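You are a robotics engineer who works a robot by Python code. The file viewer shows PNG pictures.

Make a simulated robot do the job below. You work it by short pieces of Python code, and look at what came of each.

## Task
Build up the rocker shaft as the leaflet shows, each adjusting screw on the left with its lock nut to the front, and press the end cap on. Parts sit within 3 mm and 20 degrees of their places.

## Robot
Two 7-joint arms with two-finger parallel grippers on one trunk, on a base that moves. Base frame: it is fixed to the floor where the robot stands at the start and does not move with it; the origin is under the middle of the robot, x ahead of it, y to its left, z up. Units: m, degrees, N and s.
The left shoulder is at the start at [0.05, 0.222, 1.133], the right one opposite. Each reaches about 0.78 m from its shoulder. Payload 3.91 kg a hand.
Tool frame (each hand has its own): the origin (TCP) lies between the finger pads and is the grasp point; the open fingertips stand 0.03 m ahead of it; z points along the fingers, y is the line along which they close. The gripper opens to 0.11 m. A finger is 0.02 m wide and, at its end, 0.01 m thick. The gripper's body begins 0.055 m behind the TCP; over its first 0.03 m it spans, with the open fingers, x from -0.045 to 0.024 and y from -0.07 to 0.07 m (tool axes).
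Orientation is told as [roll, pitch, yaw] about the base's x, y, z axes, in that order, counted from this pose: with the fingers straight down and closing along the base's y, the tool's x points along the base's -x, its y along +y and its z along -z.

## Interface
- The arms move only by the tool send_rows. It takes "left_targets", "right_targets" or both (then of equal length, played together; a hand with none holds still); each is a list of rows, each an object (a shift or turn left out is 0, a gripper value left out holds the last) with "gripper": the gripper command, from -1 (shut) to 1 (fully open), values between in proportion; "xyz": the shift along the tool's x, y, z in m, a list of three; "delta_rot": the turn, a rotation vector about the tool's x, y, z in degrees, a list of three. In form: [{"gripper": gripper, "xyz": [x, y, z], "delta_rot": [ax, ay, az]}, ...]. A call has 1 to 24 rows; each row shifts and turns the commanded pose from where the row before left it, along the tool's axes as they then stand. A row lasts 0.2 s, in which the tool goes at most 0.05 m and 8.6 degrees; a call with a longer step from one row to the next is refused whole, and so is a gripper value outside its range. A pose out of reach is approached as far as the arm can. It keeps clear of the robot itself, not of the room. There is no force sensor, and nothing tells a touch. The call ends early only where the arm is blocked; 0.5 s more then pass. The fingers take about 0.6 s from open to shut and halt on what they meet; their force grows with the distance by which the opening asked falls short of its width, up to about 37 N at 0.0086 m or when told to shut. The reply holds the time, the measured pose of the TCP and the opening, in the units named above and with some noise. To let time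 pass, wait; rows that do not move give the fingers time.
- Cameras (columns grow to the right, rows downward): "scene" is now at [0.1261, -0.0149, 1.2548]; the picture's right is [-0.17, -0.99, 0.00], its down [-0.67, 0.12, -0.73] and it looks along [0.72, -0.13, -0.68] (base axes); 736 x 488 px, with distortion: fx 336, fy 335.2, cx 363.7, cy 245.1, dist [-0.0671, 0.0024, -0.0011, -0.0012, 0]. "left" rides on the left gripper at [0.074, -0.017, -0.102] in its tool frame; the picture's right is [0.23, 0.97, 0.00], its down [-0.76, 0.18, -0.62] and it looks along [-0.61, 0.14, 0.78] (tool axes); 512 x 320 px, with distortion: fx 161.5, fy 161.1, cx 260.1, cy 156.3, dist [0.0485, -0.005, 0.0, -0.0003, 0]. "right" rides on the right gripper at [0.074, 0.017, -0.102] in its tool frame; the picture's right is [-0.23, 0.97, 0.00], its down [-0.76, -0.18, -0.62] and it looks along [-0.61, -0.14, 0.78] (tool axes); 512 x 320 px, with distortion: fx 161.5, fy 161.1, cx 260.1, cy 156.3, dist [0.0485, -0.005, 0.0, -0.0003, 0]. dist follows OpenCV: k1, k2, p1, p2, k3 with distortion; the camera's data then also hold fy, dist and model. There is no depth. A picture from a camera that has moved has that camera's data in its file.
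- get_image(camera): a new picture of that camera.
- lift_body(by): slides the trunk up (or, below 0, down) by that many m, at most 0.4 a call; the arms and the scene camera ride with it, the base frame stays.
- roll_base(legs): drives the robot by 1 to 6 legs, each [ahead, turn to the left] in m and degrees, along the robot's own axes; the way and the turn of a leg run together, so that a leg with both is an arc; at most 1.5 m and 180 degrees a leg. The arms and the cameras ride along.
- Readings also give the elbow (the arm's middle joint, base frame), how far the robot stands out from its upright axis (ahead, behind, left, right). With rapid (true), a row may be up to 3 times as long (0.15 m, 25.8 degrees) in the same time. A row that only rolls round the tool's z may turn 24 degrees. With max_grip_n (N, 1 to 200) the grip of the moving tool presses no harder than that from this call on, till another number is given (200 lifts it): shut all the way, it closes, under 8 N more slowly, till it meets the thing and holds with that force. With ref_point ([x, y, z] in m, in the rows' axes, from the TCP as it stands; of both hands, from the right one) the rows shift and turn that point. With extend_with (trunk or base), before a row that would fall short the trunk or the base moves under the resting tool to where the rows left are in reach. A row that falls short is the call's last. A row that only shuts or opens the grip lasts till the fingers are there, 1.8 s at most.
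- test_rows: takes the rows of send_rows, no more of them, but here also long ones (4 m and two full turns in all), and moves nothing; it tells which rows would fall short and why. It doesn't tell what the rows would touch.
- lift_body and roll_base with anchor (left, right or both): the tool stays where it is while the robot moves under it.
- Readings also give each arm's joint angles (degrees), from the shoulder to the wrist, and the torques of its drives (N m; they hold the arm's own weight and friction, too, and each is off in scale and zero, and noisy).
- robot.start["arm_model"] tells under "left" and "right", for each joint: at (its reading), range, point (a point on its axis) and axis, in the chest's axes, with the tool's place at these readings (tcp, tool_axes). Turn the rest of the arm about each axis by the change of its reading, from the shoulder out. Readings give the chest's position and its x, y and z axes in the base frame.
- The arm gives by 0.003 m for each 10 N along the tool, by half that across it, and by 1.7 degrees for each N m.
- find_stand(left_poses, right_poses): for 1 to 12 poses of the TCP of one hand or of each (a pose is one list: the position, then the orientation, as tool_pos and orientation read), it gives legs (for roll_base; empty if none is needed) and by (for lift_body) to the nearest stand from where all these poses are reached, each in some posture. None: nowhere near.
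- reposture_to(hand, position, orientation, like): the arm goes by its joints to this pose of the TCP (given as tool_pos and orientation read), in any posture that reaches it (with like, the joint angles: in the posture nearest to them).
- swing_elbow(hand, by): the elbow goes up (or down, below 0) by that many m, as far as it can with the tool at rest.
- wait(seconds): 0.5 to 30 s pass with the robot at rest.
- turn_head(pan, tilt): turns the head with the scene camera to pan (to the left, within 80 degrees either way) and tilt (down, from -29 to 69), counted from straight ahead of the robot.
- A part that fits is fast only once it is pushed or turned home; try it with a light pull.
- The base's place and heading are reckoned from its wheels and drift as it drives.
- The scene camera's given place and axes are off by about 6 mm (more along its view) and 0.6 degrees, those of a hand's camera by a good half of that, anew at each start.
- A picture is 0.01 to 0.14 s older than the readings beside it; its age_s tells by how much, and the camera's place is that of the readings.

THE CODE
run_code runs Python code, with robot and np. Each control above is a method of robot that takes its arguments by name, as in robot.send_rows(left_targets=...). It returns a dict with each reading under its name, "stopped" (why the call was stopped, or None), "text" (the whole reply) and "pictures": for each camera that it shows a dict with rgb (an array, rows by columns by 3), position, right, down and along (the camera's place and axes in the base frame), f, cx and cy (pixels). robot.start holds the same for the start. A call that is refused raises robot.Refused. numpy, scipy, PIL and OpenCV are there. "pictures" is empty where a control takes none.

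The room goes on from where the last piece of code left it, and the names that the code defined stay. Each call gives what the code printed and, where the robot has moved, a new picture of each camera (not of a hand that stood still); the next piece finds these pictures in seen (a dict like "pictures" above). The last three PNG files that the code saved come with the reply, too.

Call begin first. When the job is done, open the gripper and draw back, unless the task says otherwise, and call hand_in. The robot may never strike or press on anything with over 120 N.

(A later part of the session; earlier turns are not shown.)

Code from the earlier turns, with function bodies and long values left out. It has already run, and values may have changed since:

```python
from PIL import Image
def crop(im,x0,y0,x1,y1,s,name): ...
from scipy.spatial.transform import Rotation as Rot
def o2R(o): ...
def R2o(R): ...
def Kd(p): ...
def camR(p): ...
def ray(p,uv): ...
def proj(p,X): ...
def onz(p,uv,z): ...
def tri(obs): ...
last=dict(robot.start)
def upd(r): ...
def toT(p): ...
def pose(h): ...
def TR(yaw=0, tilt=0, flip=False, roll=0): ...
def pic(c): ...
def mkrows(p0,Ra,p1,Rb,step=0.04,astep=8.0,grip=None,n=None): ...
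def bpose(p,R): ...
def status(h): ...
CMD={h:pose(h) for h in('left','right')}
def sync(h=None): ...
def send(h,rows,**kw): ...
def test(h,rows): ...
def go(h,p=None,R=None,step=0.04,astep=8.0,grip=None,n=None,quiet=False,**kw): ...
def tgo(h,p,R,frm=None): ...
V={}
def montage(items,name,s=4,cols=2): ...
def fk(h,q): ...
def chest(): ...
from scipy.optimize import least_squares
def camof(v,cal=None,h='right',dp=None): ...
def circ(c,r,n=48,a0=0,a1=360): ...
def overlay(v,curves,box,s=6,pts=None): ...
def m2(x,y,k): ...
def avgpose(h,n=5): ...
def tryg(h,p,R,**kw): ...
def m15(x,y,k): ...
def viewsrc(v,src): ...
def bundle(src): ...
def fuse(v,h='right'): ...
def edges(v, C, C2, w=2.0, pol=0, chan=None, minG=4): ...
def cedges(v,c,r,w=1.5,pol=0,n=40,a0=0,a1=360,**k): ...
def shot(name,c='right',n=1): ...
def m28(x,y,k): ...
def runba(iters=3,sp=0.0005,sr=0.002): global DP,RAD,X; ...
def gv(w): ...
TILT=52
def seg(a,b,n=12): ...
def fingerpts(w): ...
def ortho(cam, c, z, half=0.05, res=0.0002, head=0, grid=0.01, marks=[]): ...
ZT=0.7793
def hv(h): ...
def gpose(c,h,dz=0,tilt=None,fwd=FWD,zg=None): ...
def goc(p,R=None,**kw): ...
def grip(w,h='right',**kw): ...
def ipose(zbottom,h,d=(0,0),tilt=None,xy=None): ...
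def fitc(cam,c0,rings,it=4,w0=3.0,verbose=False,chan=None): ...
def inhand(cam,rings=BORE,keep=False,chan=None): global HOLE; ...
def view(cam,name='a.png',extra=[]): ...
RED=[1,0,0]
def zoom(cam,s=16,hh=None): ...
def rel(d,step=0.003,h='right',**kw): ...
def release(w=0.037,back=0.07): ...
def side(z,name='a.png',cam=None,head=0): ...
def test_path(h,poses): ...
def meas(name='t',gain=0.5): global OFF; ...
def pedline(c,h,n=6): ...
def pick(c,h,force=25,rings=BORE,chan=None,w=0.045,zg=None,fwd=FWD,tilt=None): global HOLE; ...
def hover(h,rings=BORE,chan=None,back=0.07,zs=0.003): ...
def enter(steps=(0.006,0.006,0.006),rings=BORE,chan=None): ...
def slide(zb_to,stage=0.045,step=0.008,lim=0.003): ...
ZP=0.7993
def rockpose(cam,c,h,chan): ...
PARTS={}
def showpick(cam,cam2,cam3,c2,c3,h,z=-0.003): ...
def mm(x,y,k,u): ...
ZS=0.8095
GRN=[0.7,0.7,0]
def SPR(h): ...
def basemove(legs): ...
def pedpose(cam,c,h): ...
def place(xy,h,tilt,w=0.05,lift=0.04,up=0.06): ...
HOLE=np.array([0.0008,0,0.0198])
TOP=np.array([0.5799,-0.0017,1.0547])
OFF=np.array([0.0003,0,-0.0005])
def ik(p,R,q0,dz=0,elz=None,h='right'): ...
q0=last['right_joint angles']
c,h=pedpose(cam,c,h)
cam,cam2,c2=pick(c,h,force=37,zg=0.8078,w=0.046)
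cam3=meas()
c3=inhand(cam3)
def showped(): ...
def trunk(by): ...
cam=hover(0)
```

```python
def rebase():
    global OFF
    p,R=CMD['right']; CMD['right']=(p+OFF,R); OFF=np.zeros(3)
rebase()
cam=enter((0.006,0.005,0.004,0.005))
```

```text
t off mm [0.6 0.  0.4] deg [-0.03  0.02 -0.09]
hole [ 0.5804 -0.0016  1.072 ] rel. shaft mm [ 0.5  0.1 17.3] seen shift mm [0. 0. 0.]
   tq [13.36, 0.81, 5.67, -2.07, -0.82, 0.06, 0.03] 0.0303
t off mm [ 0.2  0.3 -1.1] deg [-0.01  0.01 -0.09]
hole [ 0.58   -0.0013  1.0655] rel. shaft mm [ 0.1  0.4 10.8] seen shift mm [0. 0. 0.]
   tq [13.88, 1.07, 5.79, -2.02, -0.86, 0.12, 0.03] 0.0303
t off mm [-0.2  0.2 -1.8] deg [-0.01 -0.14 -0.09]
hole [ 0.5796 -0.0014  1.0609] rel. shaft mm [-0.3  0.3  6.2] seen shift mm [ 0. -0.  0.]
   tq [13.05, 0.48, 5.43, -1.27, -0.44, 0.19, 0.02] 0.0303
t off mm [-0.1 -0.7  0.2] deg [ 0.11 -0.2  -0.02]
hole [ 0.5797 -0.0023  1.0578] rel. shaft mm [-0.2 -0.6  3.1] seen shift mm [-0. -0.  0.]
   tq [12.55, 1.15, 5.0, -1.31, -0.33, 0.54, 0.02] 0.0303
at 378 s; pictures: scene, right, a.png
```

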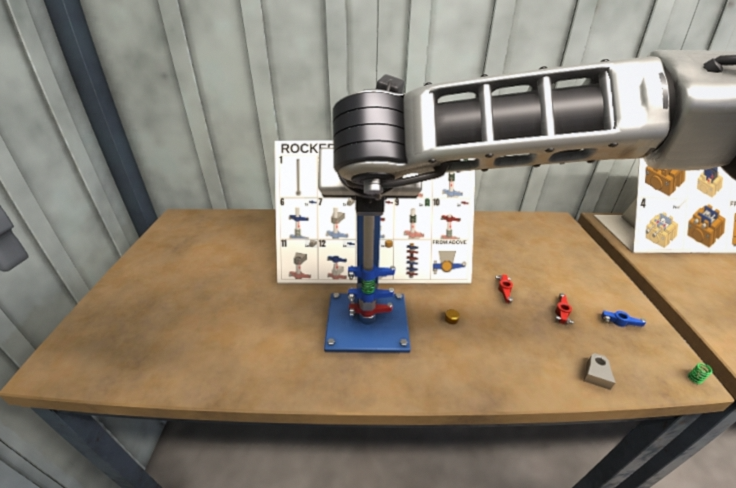

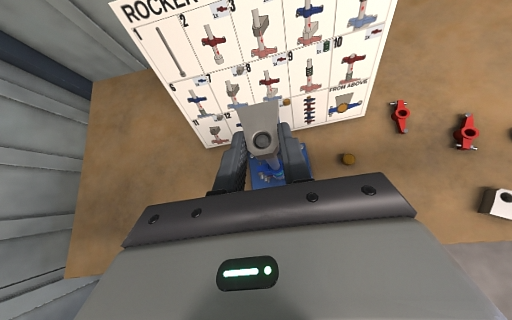

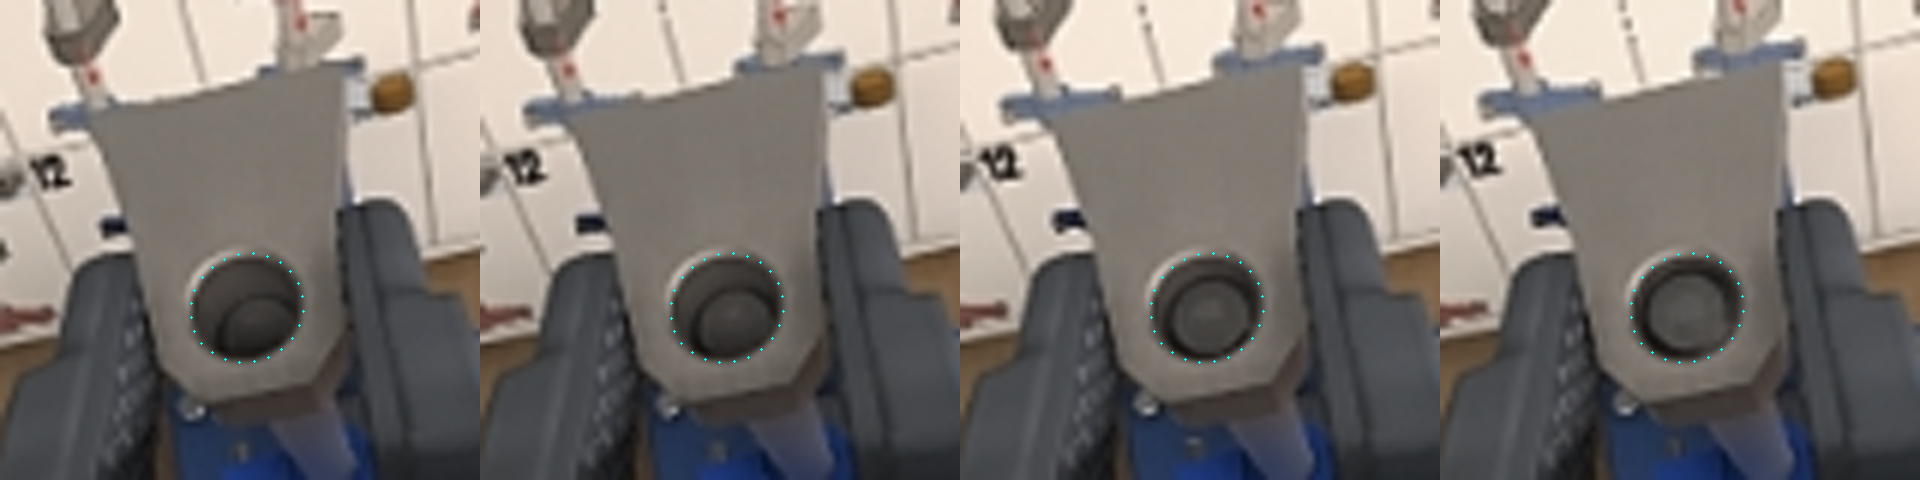

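```python
ok=slide(0.936) and slide(0.9158-OFF[2],step=0.004)
status('right')
if ok:
    release(0.042); cam=meas('put6',0.3)
    c=np.r_[TOP[:2],0.9355]; u=proj(cam,c)
    montage([overlay(cam,[pedline(c,0)],(u[0]-40,u[1]-35,u[0]+40,u[1]+45),8),ortho(cam,TOP,0.9355,half=0.064)],'a.png',1)
```

```text
t off mm [ 0.7 -0.1  1.5] deg [ 0.08 -0.1   0.14]
   zb 0.9926 tq [12.83, 1.65, 4.68, -1.39, -0.38, 0.77, 0.02] open 0.0303
t off mm [-0.1  1.   0.5] deg [-0.01 -0.04 -0.15]
   zb 0.9476 tq [14.21, 0.96, 5.66, -1.28, -0.84, 0.23, 0.03] open 0.0303
t off mm [ 0.3 -0.4 -0.2] deg [-0.04 -0.21 -0.12]
   zb 0.9360 tq [13.17, 0.44, 5.34, -0.25, -0.4, 0.23, 0.04] open 0.0303
t off mm [ 0.2  0.4 -1. ] deg [ 0.03 -0.19 -0.05]
   zb 0.9158 tq [12.52, 0.68, 4.51, -0.12, -0.14, 0.51, 0.05] open 0.0303
right p [ 0.5651 -0.0001  0.9449] z [ 0.7902 -0.0017 -0.6129] y [-0.0014 -1.      0.0011] open 0.0303 J [99.3, 11.5, -113.8, 97.1, -139.2, 70.7, 104.2] el [ 0.3591 -0.2614  1.1719]
opening 0.0425
put6 off mm [-1.3 -3.  -1.9] deg [ 0.04 -0.17 -0.03]
at 389 s; pictures: scene, right, b.png, a.png
```

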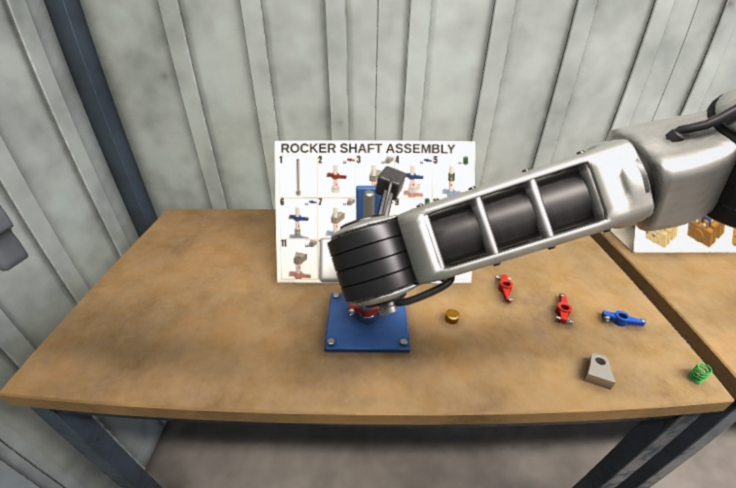

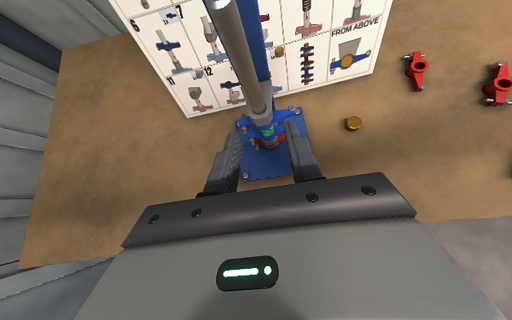

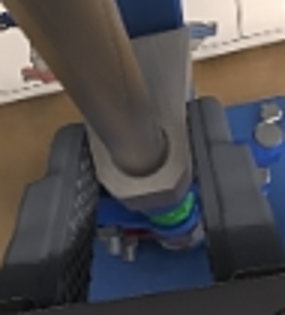

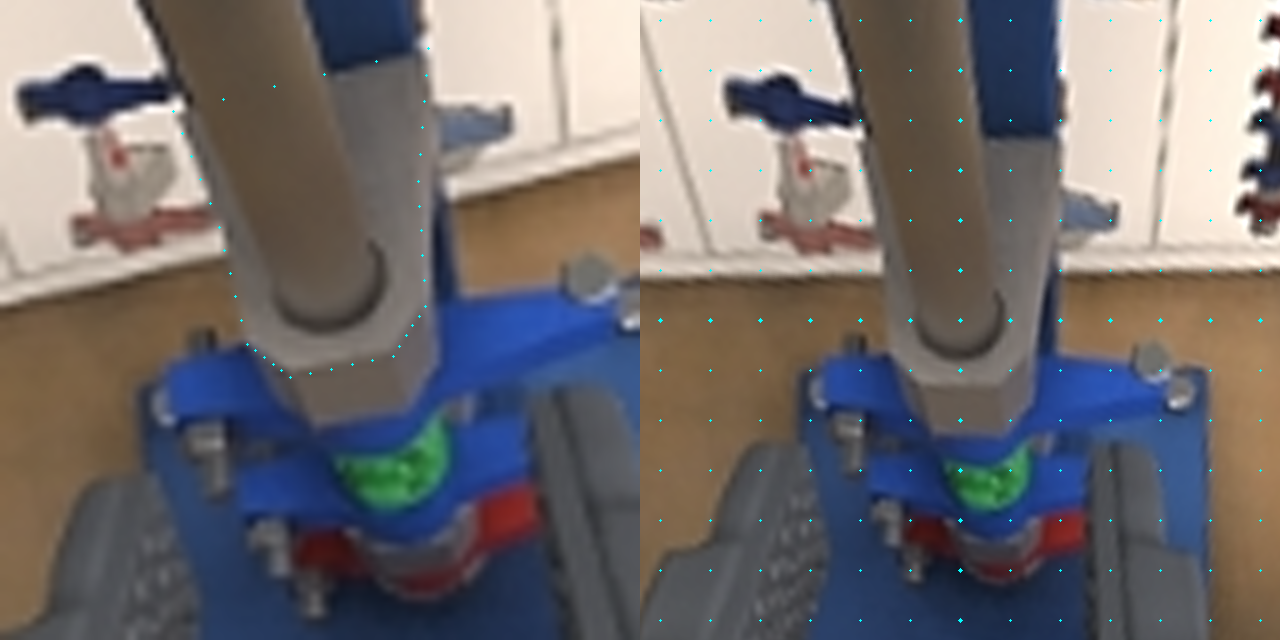

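```python
c,h=PARTS['red2']; c=c+[0.002,0.001,0]; h=-8; HH=0.018
print(test_path('right',[([0.50,-0.12,0.99],TR(0,35,True)),gpose(c,h,0.06,tilt=40),gpose(c,h,0.035),gpose(c,h)]))
assert tryg('right',[0.50,-0.12,0.99],TR(0,35,True),quiet=True)
assert tryg('right',*gpose(c,h,0.06,tilt=40),quiet=True,grip=gv(0.045))
cam=meas(); c,h=rockpose(cam,c,h,RED); status('right')
print(test_path('right',[gpose(c,h,0.035),gpose(c,h)]))
Image.fromarray(ortho(cam,c,0.7942,half=0.06,head=h)).save('a.png')
```

```text
every row is in reach
t off mm [ 0.2 -3.7 -1. ] deg [ 0.02 -0.22  0.34]
fit [ 0.6759 -0.2967  0.7973] scale 0.973 rms 0.21 n 41
fit [ 0.6352 -0.292   0.7942] scale 0.979 rms 0.23 n 41
rocker [ 0.6759 -0.2967  0.7973] heading -13.4 arm 0.0410
right p [ 0.6562 -0.2988  0.8683] z [ 0.6412 -0.0849 -0.7627] y [-0.1329 -0.9911 -0.0013] open 0.0454 J [91.2, 41.9, -115.9, 75.8, -122.5, 40.5, 65.4] el [ 0.303  -0.4098  1.1277]
every row is in reach
at 392 s; pictures: scene, right, a.png
```

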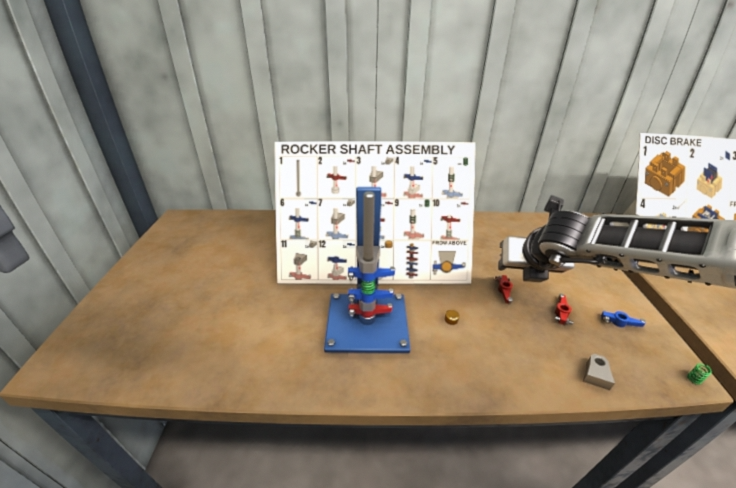

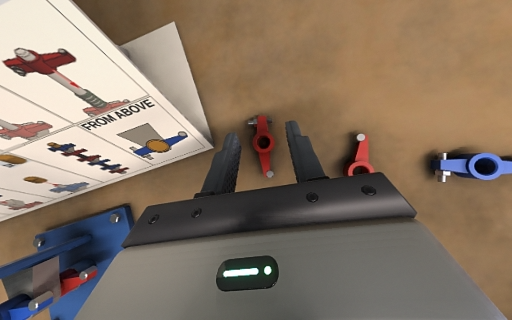

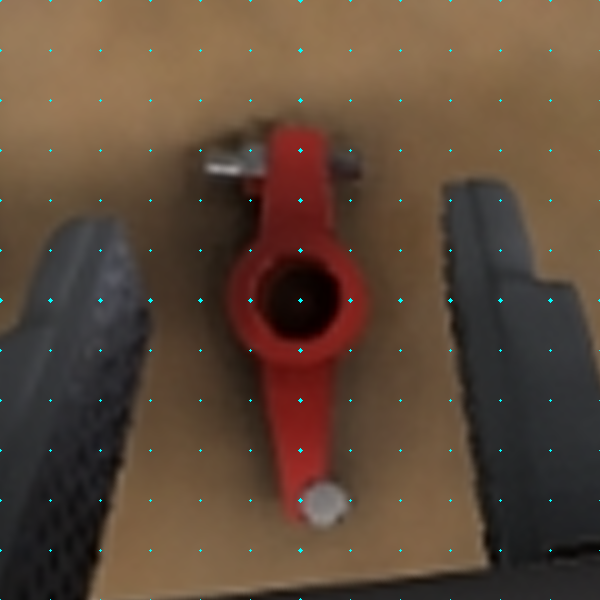

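```python
cam,cam2,c2=pick(c,h,force=25,chan=RED)
rel([-0.005,-0.003,0.04],0.012); cam3=meas(); c3=inhand(cam3,chan=RED); status('right')
showpick(cam,cam2,cam3,c2,c3,h)
import shutil; shutil.copy('a.png','b.png')
assert 0.024<last['right_opening']<0.028
HOLE[1]=0
assert tryg('right',[0.62,-0.31,0.98],TR(-5,TILT,True),quiet=True)
assert tryg('right',[0.58,-0.27,1.08],TR(40,TILT,True),quiet=True)
cam=hover(90,chan=RED,back=0.062)
```

```text
t off mm [-1.4 -1.2 -0.6] deg [-0.01  0.08 -0.18]
fit [ 0.6758 -0.2954  0.7973] scale 0.991 rms 0.21 n 41
t off mm [-0.1 -0.3 -1.8] deg [-0.02  0.06 -0.16]
fit [ 0.6752 -0.296   0.7973] scale 0.986 rms 0.25 n 41
pre off mm [ 0.1 -0.5 -1.3] deg [-0.01  0.1  -0.13]
fit [ 0.676  -0.2961  0.7973] scale 0.974 rms 0.25 n 41
opening 0.0264
held off mm [ 0.2 -0.4 -1.2] deg [-0.02  0.1  -0.13]
fit [ 0.6763 -0.2958  0.7973] scale 0.979 rms 0.41 n 41
HOLE [0.0014 0.0002 0.02  ]
t off mm [-2.6 -0.1 -0.1] deg [-0.    0.15 -0.2 ]
hole [ 0.6685 -0.2985  0.8384] rel. shaft mm [  88.6 -296.8 -216.3] seen shift mm [-0.5 -0.1  0. ]
right p [ 0.6533 -0.2939  0.8498] z [ 0.7648 -0.1854 -0.617 ] y [-0.2348 -0.972   0.0011] open 0.0264 J [84.7, 41.8, -114.3, 80.6, -152.3, 45.3, 93.7] el [ 0.299  -0.4089  1.1048]
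every row is in reach
t off mm [ 0.2 -1.1 -1.2] deg [-0.09  0.06  0.11]
hole [ 0.5814 -0.0645  1.0842] rel. shaft mm [  1.5 -62.8  29.5] seen shift mm [-0.9 -0.6  0. ]
shaft seen at [0.8 0.1 0. ] -> true offset [-0.6 -1.2 -1.2]
t off mm [-1.5 -0.7  0.4] deg [-0.09 -0.03  0.13]
hole [ 0.5789 -0.0016  1.082 ] rel. shaft mm [-1.   0.1 27.3] seen shift mm [-0.8 -0.3  0. ]
t off mm [-1.4 -1.5 -0.6] deg [-0.06 -0.02  0.14]
hole [ 0.5795 -0.0025  1.0753] rel. shaft mm [-0.4 -0.8 20.6] seen shift mm [-0.6 -0.3  0. ]
right p [ 0.5795 -0.0187  1.0874] z [-0.0027  0.7869 -0.617 ] y [ 1.      0.0035 -0.    ] open 0.0264 J [99.5, 25.1, -92.4, 62.8, -39.9, 64.8, -60.0] el [ 0.345  -0.3282  1.1757]
OFF [-1.2245 -1.1049 -0.4603] [16.11, -0.53, 6.15, -0.55, 0.66, -0.43, 0.04]
at 408 s; pictures: scene, right, b.png, a.png
```

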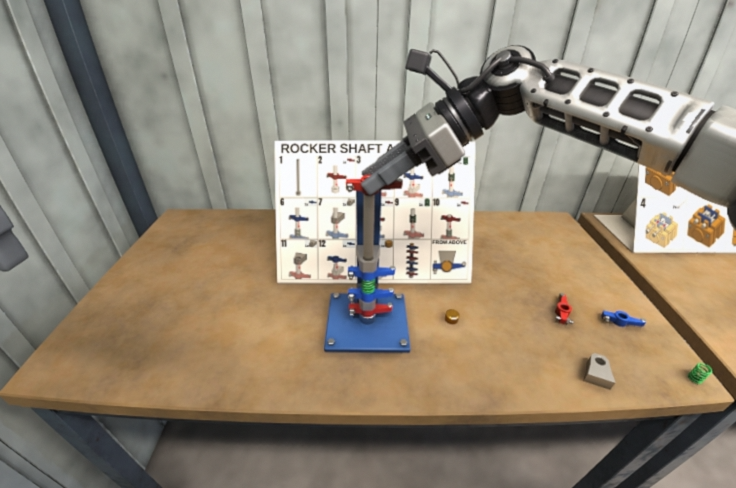

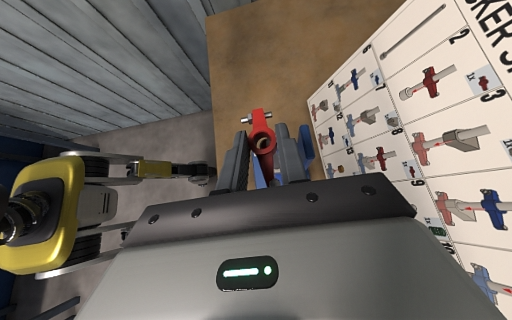

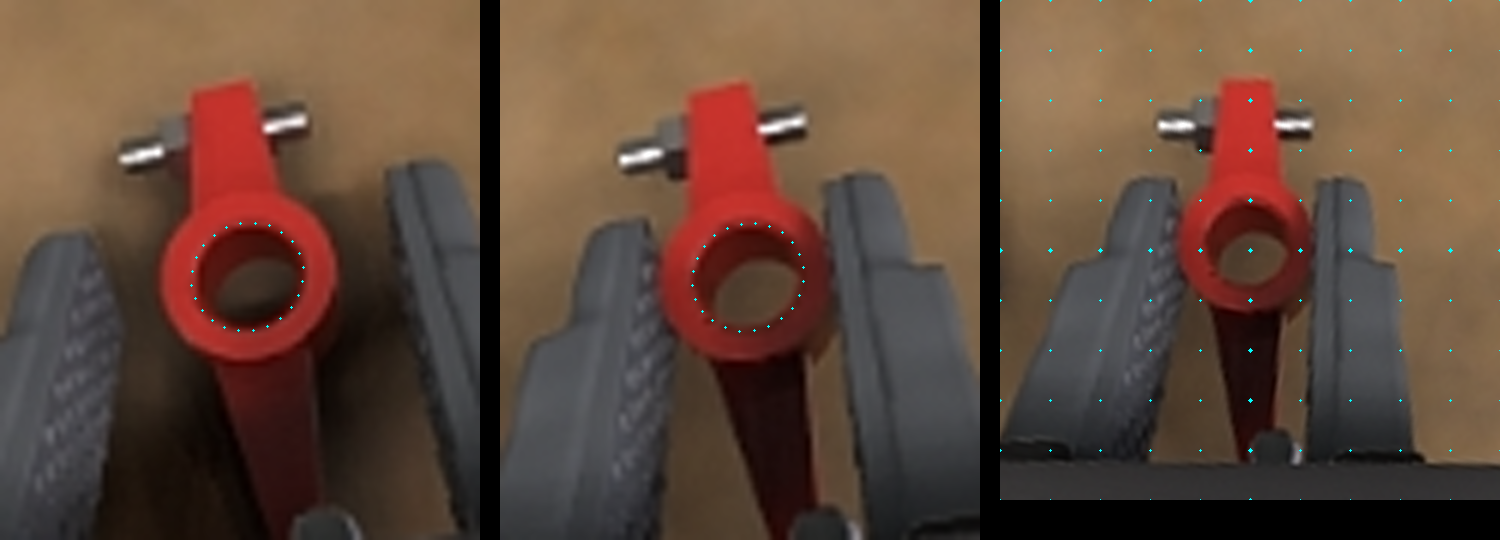

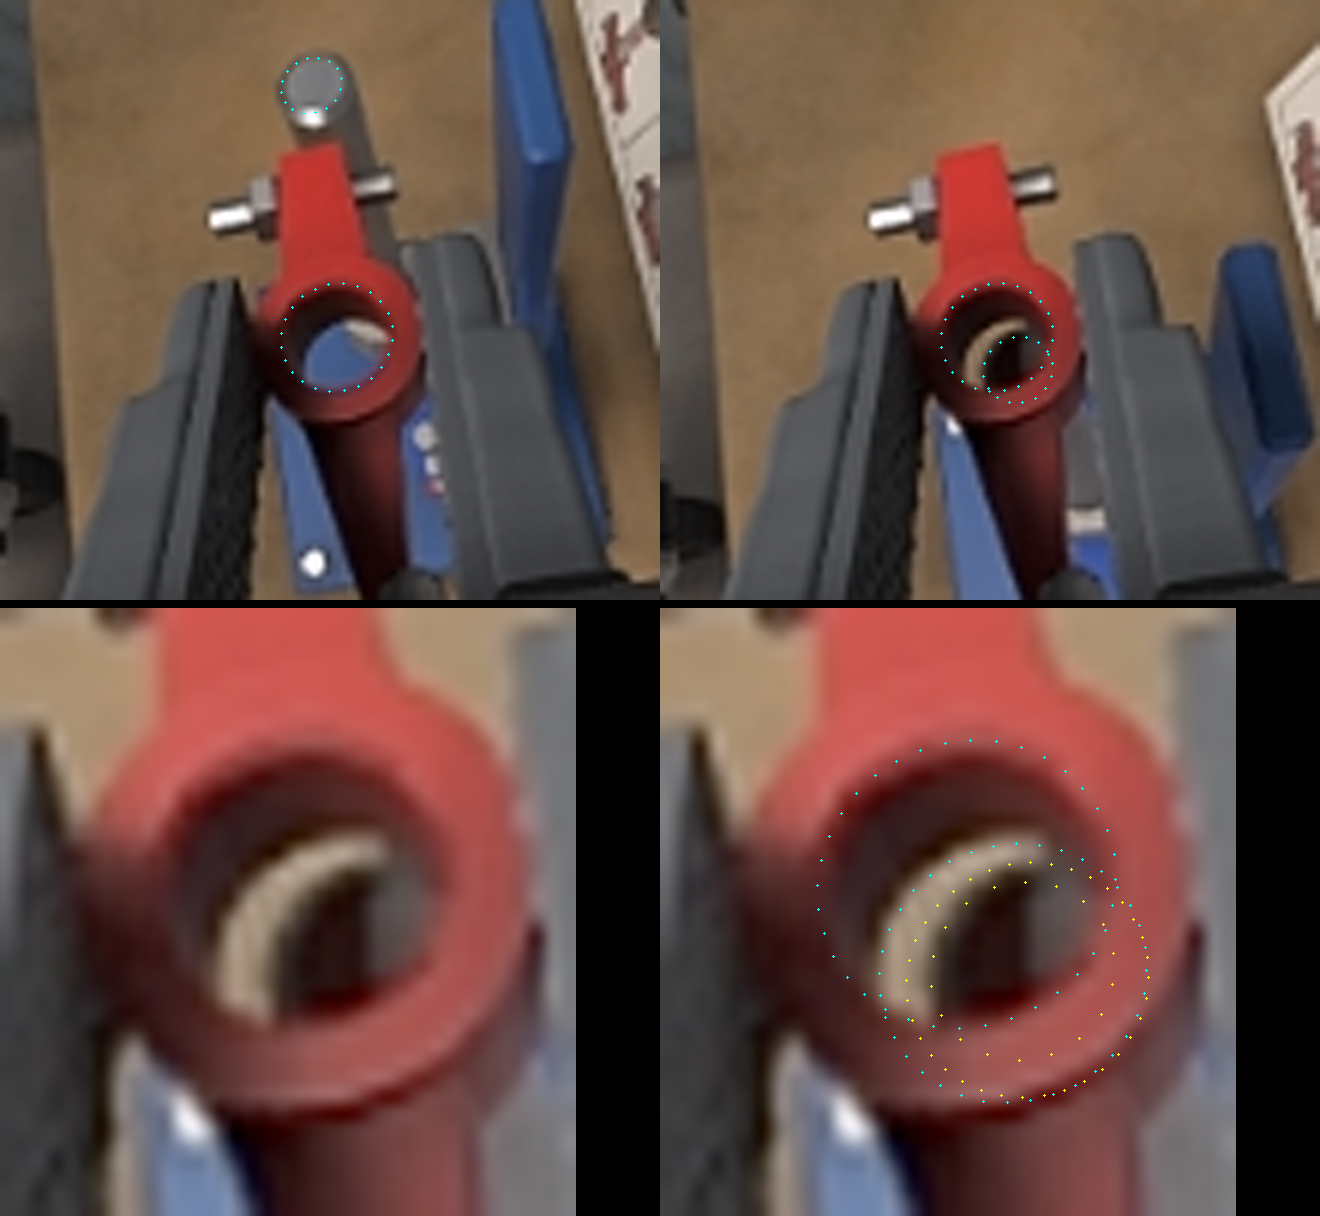

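```python
rel([0.0012,0.0009,0]); cam=meas(gain=0.3); inhand(cam,chan=RED); montage(zoom(cam),'a.png',1)
```

```text
t off mm [-3.3 -1.2 -0.3] deg [-0.1   0.04  0.15]
hole [ 0.5788 -0.0013  1.0757] rel. shaft mm [-1.1  0.4 21. ] seen shift mm [-0.6 -0.3  0. ]
at 409 s; pictures: scene, a.png
```

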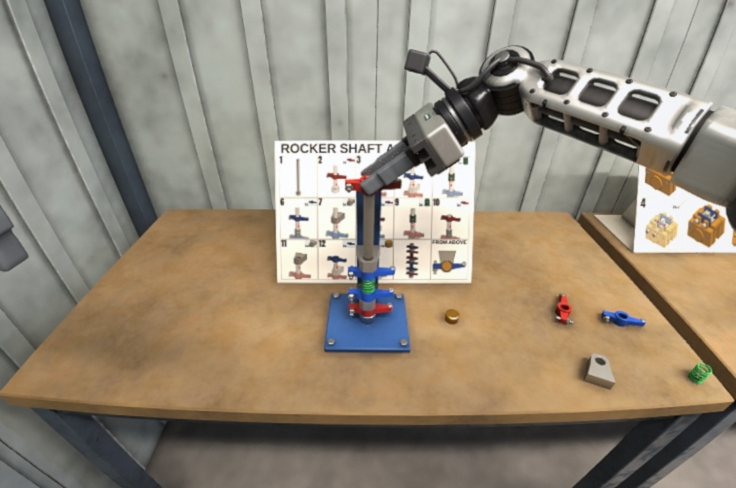

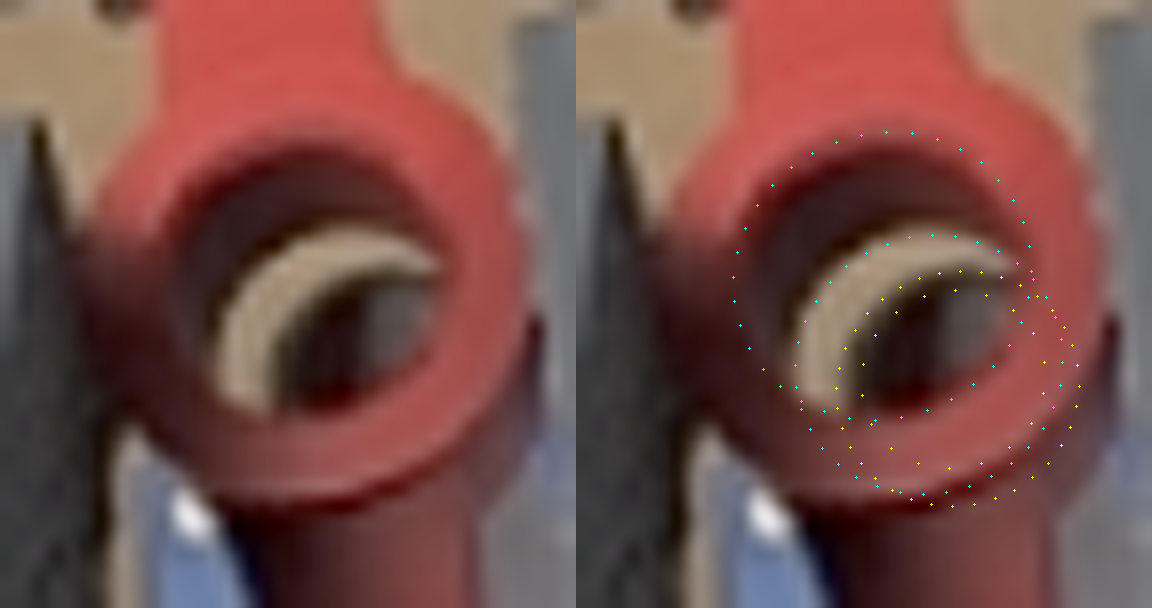

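```python
rel([0.0009,-0.0002,0]); cam=meas(gain=0.3); montage(zoom(cam,12),'b.png',1); cam=enter((0.006,0.006,0.008),chan=RED)
```

```text
t off mm [-1.6 -1.4  0.1] deg [-0.06  0.01  0.13]
t off mm [-1.3 -0.5 -0.2] deg [-0.1   0.04  0.16]
hole [ 0.5817 -0.0009  1.0698] rel. shaft mm [ 1.8  0.8 15.1] seen shift mm [-0.3 -0.4  0. ]
   tq [15.75, 0.36, 5.65, -0.76, 0.51, -0.44, 0.02] 0.0264
t off mm [-2.9 -0.7 -0.8] deg [-0.28  0.22  0.24]
hole [ 0.5801 -0.0011  1.0631] rel. shaft mm [0.2 0.6 8.4] seen shift mm [-0.7 -0.6  0. ]
   tq [16.24, -0.69, 6.24, -0.89, 0.63, -1.07, 0.0] 0.0264
t off mm [-2.7 -0.9 -1. ] deg [-0.04  0.06  0.27]
hole [ 0.5802 -0.0012  1.055 ] rel. shaft mm [0.3 0.5 0.3] seen shift mm [-0.5 -0.2  0. ]
   tq [15.9, 0.23, 5.77, -1.17, 0.42, -0.86, 0.01] 0.0264
at 415 s; pictures: scene, right, b.png, a.png
```

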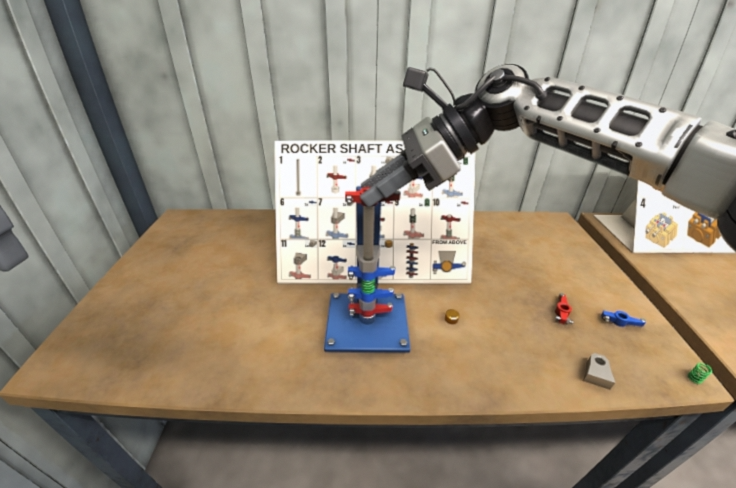

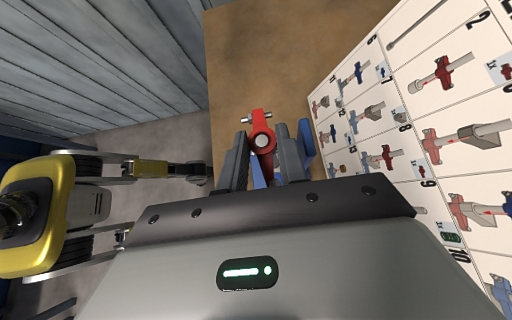

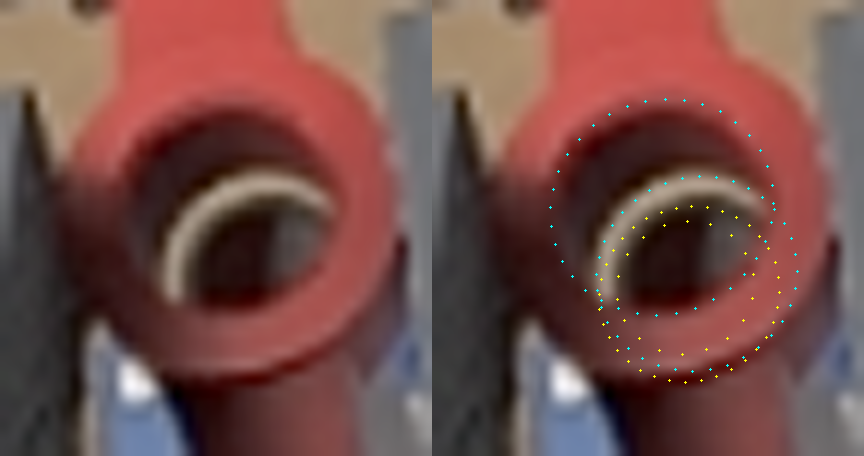

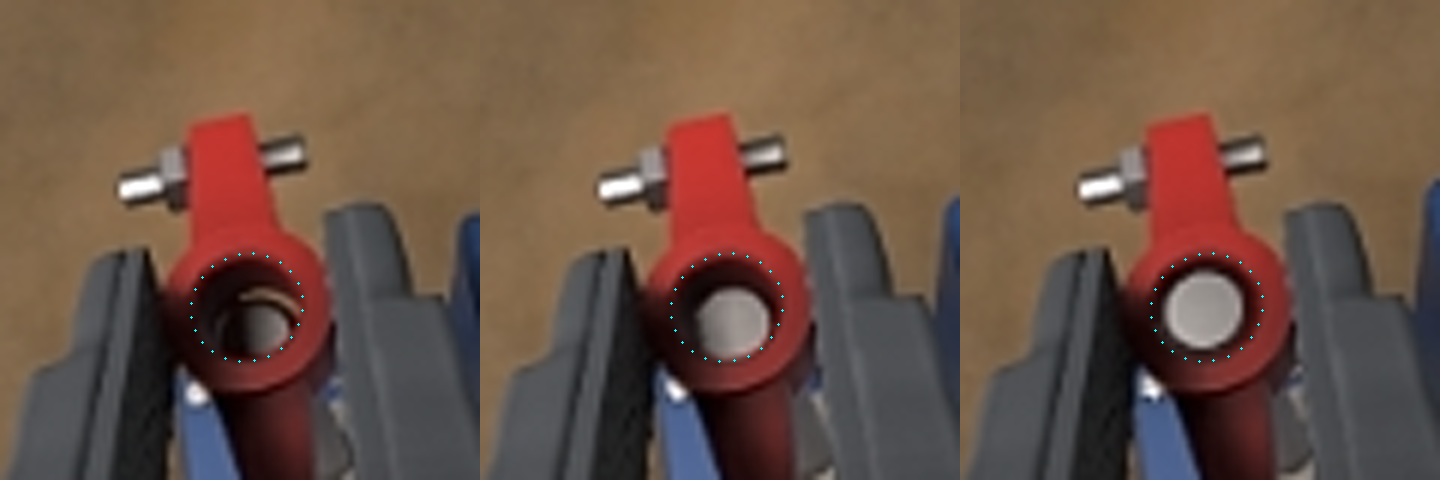

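```python
rel([-0.0009,-0.0003,0])
ok=slide(0.956) and slide(0.9360-OFF[2],step=0.004)
if ok:
    release(0.037); cam=meas('put7',0.3); side(0.951,cam=cam)
status('right')
```

```text
t off mm [-1.2 -0.5  0.9] deg [0.   0.01 0.11]
   zb 0.9930 tq [15.64, 1.25, 5.6, -1.11, 0.28, -0.22, 0.03] open 0.0264
t off mm [-0.9 -1.3  0.3] deg [-0.13 -0.02  0.09]
   zb 0.9560 tq [16.74, -0.03, 6.06, -0.11, 0.61, -0.3, 0.04] open 0.0264
t off mm [-1.3 -0.7  1.2] deg [-0.12  0.    0.11]
   zb 0.9362 tq [16.61, 0.05, 6.12, 0.22, 0.65, -0.29, 0.04] open 0.0264
opening 0.0374
put7 off mm [-2.7 -1.8 -1. ] deg [-0.13  0.01  0.1 ]
right p [ 0.5797 -0.0741  1.007 ] z [-0.0014  0.7859 -0.6184] y [1.     0.0017 0.    ] open 0.0374 J [91.3, 32.6, -93.0, 65.7, -40.6, 63.2, -69.3] el [ 0.3268 -0.3644  1.1308]
at 426 s; pictures: scene, right, b.png, a.png
```

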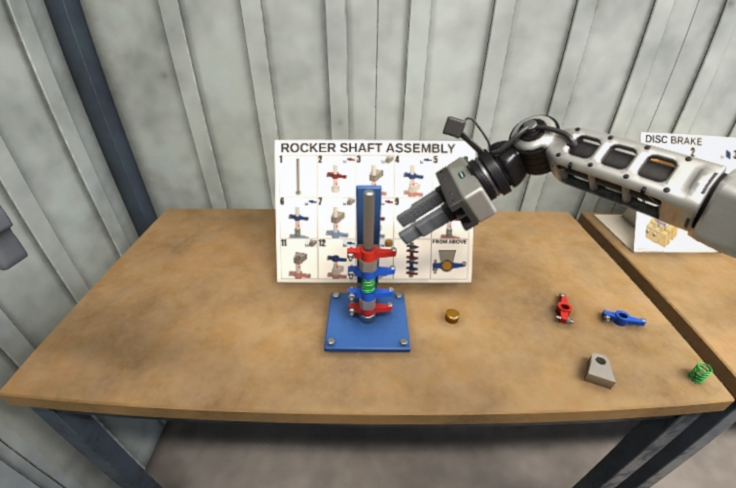

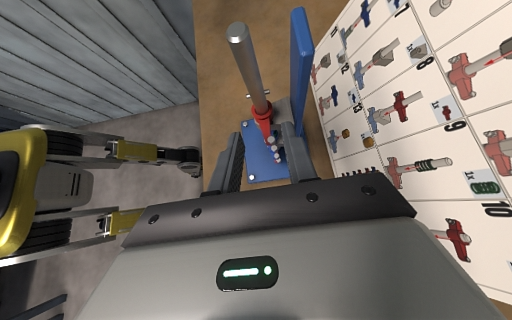

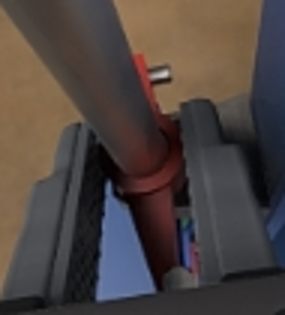

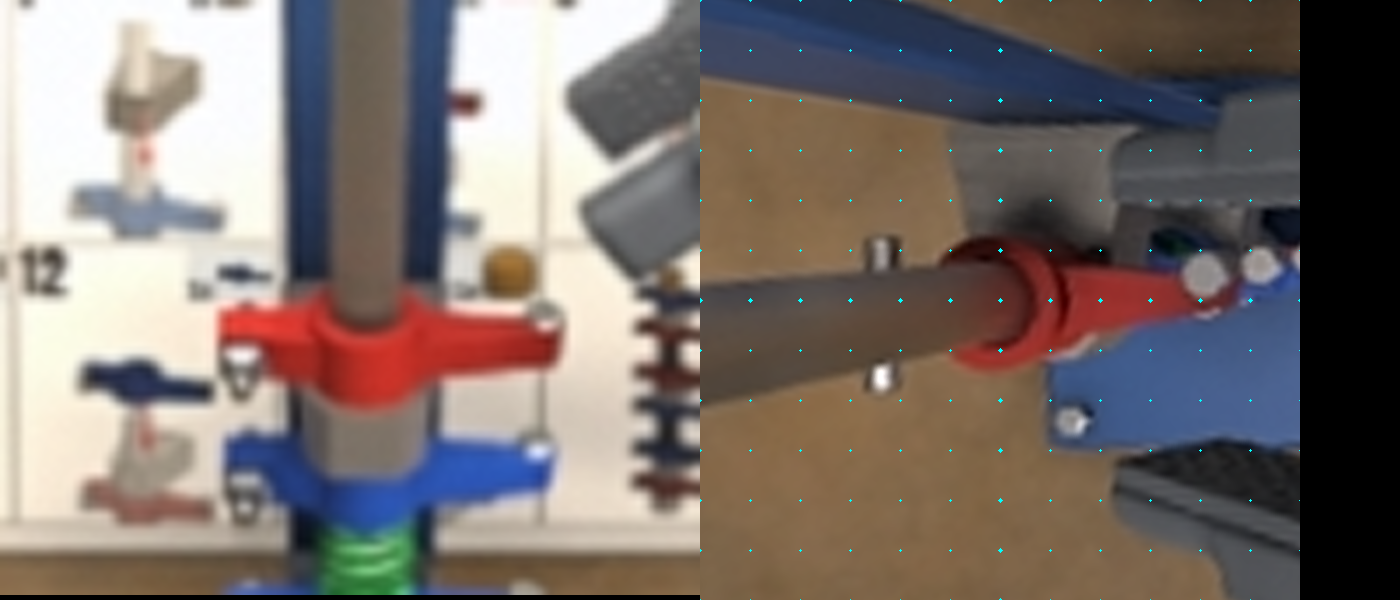

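```python
sc=pic('scene'); cs=onz(sc,(702,369),ZS); print(cs, onz(sc,(453,313.5),0.7955),PARTS['cap'][0])
cs=np.array([0.447,-0.575,ZS]); h=10
print(test_path('right',[([0.55,-0.22,1.0],TR(80,40,True)),([0.48,-0.42,0.95],TR(30,35,True)),gpose(cs,h,0.07,tilt=40),gpose(cs,h,0.035),gpose(cs,h)]))
assert tryg('right',[0.55,-0.22,1.0],TR(80,40,True),quiet=True)
assert tryg('right',[0.48,-0.42,0.95],TR(30,35,True),quiet=True,grip=gv(0.06))
meas('sv4',0.3)
assert tryg('right',*gpose(cs,h,0.07,tilt=40),quiet=True)
cam=meas('sp3',0.3); status('right')
montage([ortho(cam,cs,ZS,half=0.05),ortho(camof(V['sv4']),[0.52,-0.45],ZP,half=0.15,res=0.0006,grid=0.03)],'a.png',1)
```

```text
[ 0.4432 -0.5518  0.8095] [ 0.5896 -0.1653  0.7955] [ 0.5889 -0.1641  0.7935]
every row is in reach
sv4 off mm [ 1.2 -1.1  1.6] deg [-0.19 -0.05 -0.1 ]
sp3 off mm [-0.3 -0.7  4.6] deg [-0.29  0.12  0.25]
right p [ 0.4318 -0.5781  0.8831] z [ 0.6306  0.1098 -0.7683] y [ 0.1778 -0.984   0.0054] open 0.0605 J [88.5, 97.2, -108.3, 84.9, -63.1, 35.3, -38.6] el [ 0.0486 -0.5223  1.1251]
at 432 s; pictures: scene, right, a.png
```

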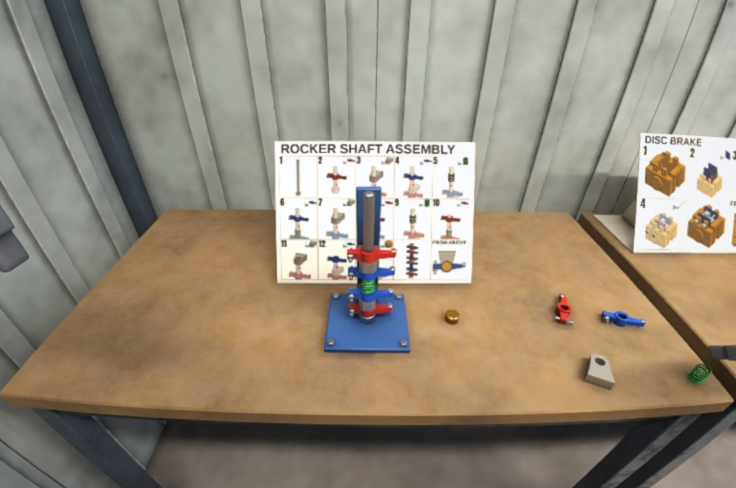

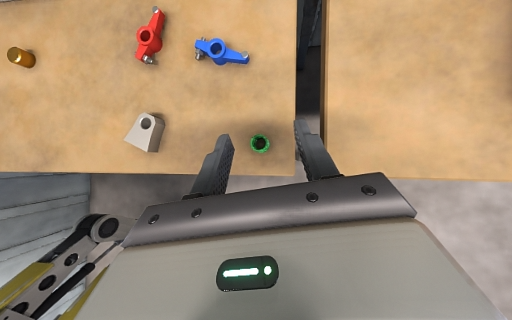

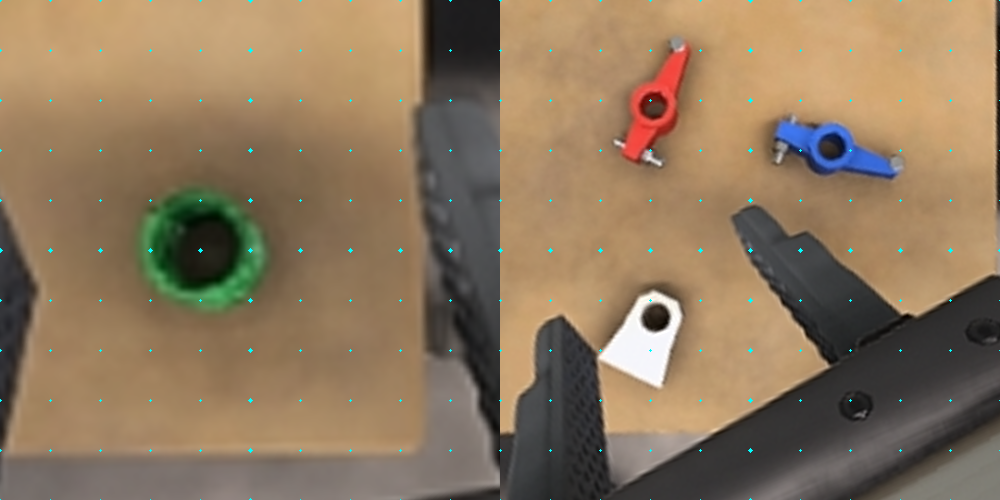

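```python
cs=np.array([0.448,-0.5644,ZS]); HH=ZS-ZT
cam,cam2,c2=pick(cs,h,force=18,rings=SPR(h),chan=GRN,zg=0.8105,w=0.045)
rel([0,0,0.04],0.01); cam3=meas(); c3=inhand(cam3,SPR(h),chan=GRN); status('right')
showpick(cam,cam2,cam3,c2,c3,h,0); shutil.copy('a.png','b.png')
assert 0.02<last['right_opening']<0.025
HOLE[1]=0
assert tryg('right',[0.47,-0.48,0.98],TR(20,TILT,True),quiet=True)
assert tryg('right',[0.55,-0.28,1.09],TR(70,TILT,True),quiet=True)
cam=hover(90,SPR(90),chan=GRN,back=0.045)
```

```text
t off mm [ 0.6 -0.7  2.2] deg [-0.35  0.02 -0.21]
fit [ 0.4478 -0.5632  0.8095] scale 1.034 rms 0.33 n 65
t off mm [ 0.7 -0.8  1.8] deg [-0.47  0.04 -0.23]
fit [ 0.4476 -0.5627  0.8095] scale 1.022 rms 0.27 n 58
pre off mm [ 0.2 -2.3  0.6] deg [-0.44  0.04 -0.2 ]
fit [ 0.448  -0.5637  0.8095] scale 1.011 rms 0.32 n 62
opening 0.0222
held off mm [ 0.2 -2.2  0.5] deg [-0.44  0.04 -0.2 ]
fit [ 0.448  -0.5636  0.8095] scale 1.021 rms 0.35 n 74
HOLE [ 0.0105 -0.0005  0.0128]
t off mm [ 0.5 -1.5 -0.5] deg [-0.42  0.14 -0.13]
hole [ 0.4483 -0.5628  0.8485] rel. shaft mm [-131.6 -561.1 -206.2] seen shift mm [-0.2 -0.1  0. ]
right p [ 0.4328 -0.565   0.8482] z [ 0.7748  0.1316 -0.6184] y [ 0.1724 -0.985   0.0065] open 0.0222 J [95.8, 96.8, -128.4, 85.0, -21.4, 18.3, -79.3] el [ 0.0502 -0.5215  1.1227]
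every row is in reach
t off mm [-2.8 -1.4 -0.6] deg [-0.08 -0.34 -0.02]
hole [ 0.5767 -0.0464  1.0961] rel. shaft mm [ -3.2 -44.7  41.4] seen shift mm [-0.8  0.1  0. ]
shaft seen at [ 1.5 -0.6  0. ] -> true offset [-4.3 -0.9 -0.6]
t off mm [-1.9 -1.1 -0.5] deg [-0.04 -0.3  -0.13]
hole [ 0.5792 -0.0012  1.0926] rel. shaft mm [-0.7  0.5 37.9] seen shift mm [-0.8 -0.1  0. ]
t off mm [-2.8 -1.1 -0.2] deg [-0.03 -0.32 -0.15]
hole [ 0.5787 -0.0014  1.0881] rel. shaft mm [-1.2  0.3 33.4] seen shift mm [-0.8 -0.1  0. ]
right p [ 0.5783 -0.0163  1.0878] z [ 0.0063  0.788  -0.6156] y [ 1.     -0.003   0.0064] open 0.0222 J [95.6, 25.1, -85.7, 63.2, -46.6, 66.3, -57.5] el [ 0.3436 -0.3284  1.1616]
OFF [-2.1951 -1.1927 -0.2605] [15.76, -0.04, 5.65, -0.1, 0.53, -0.35, 0.04]
at 449 s; pictures: scene, right, b.png, a.png
```

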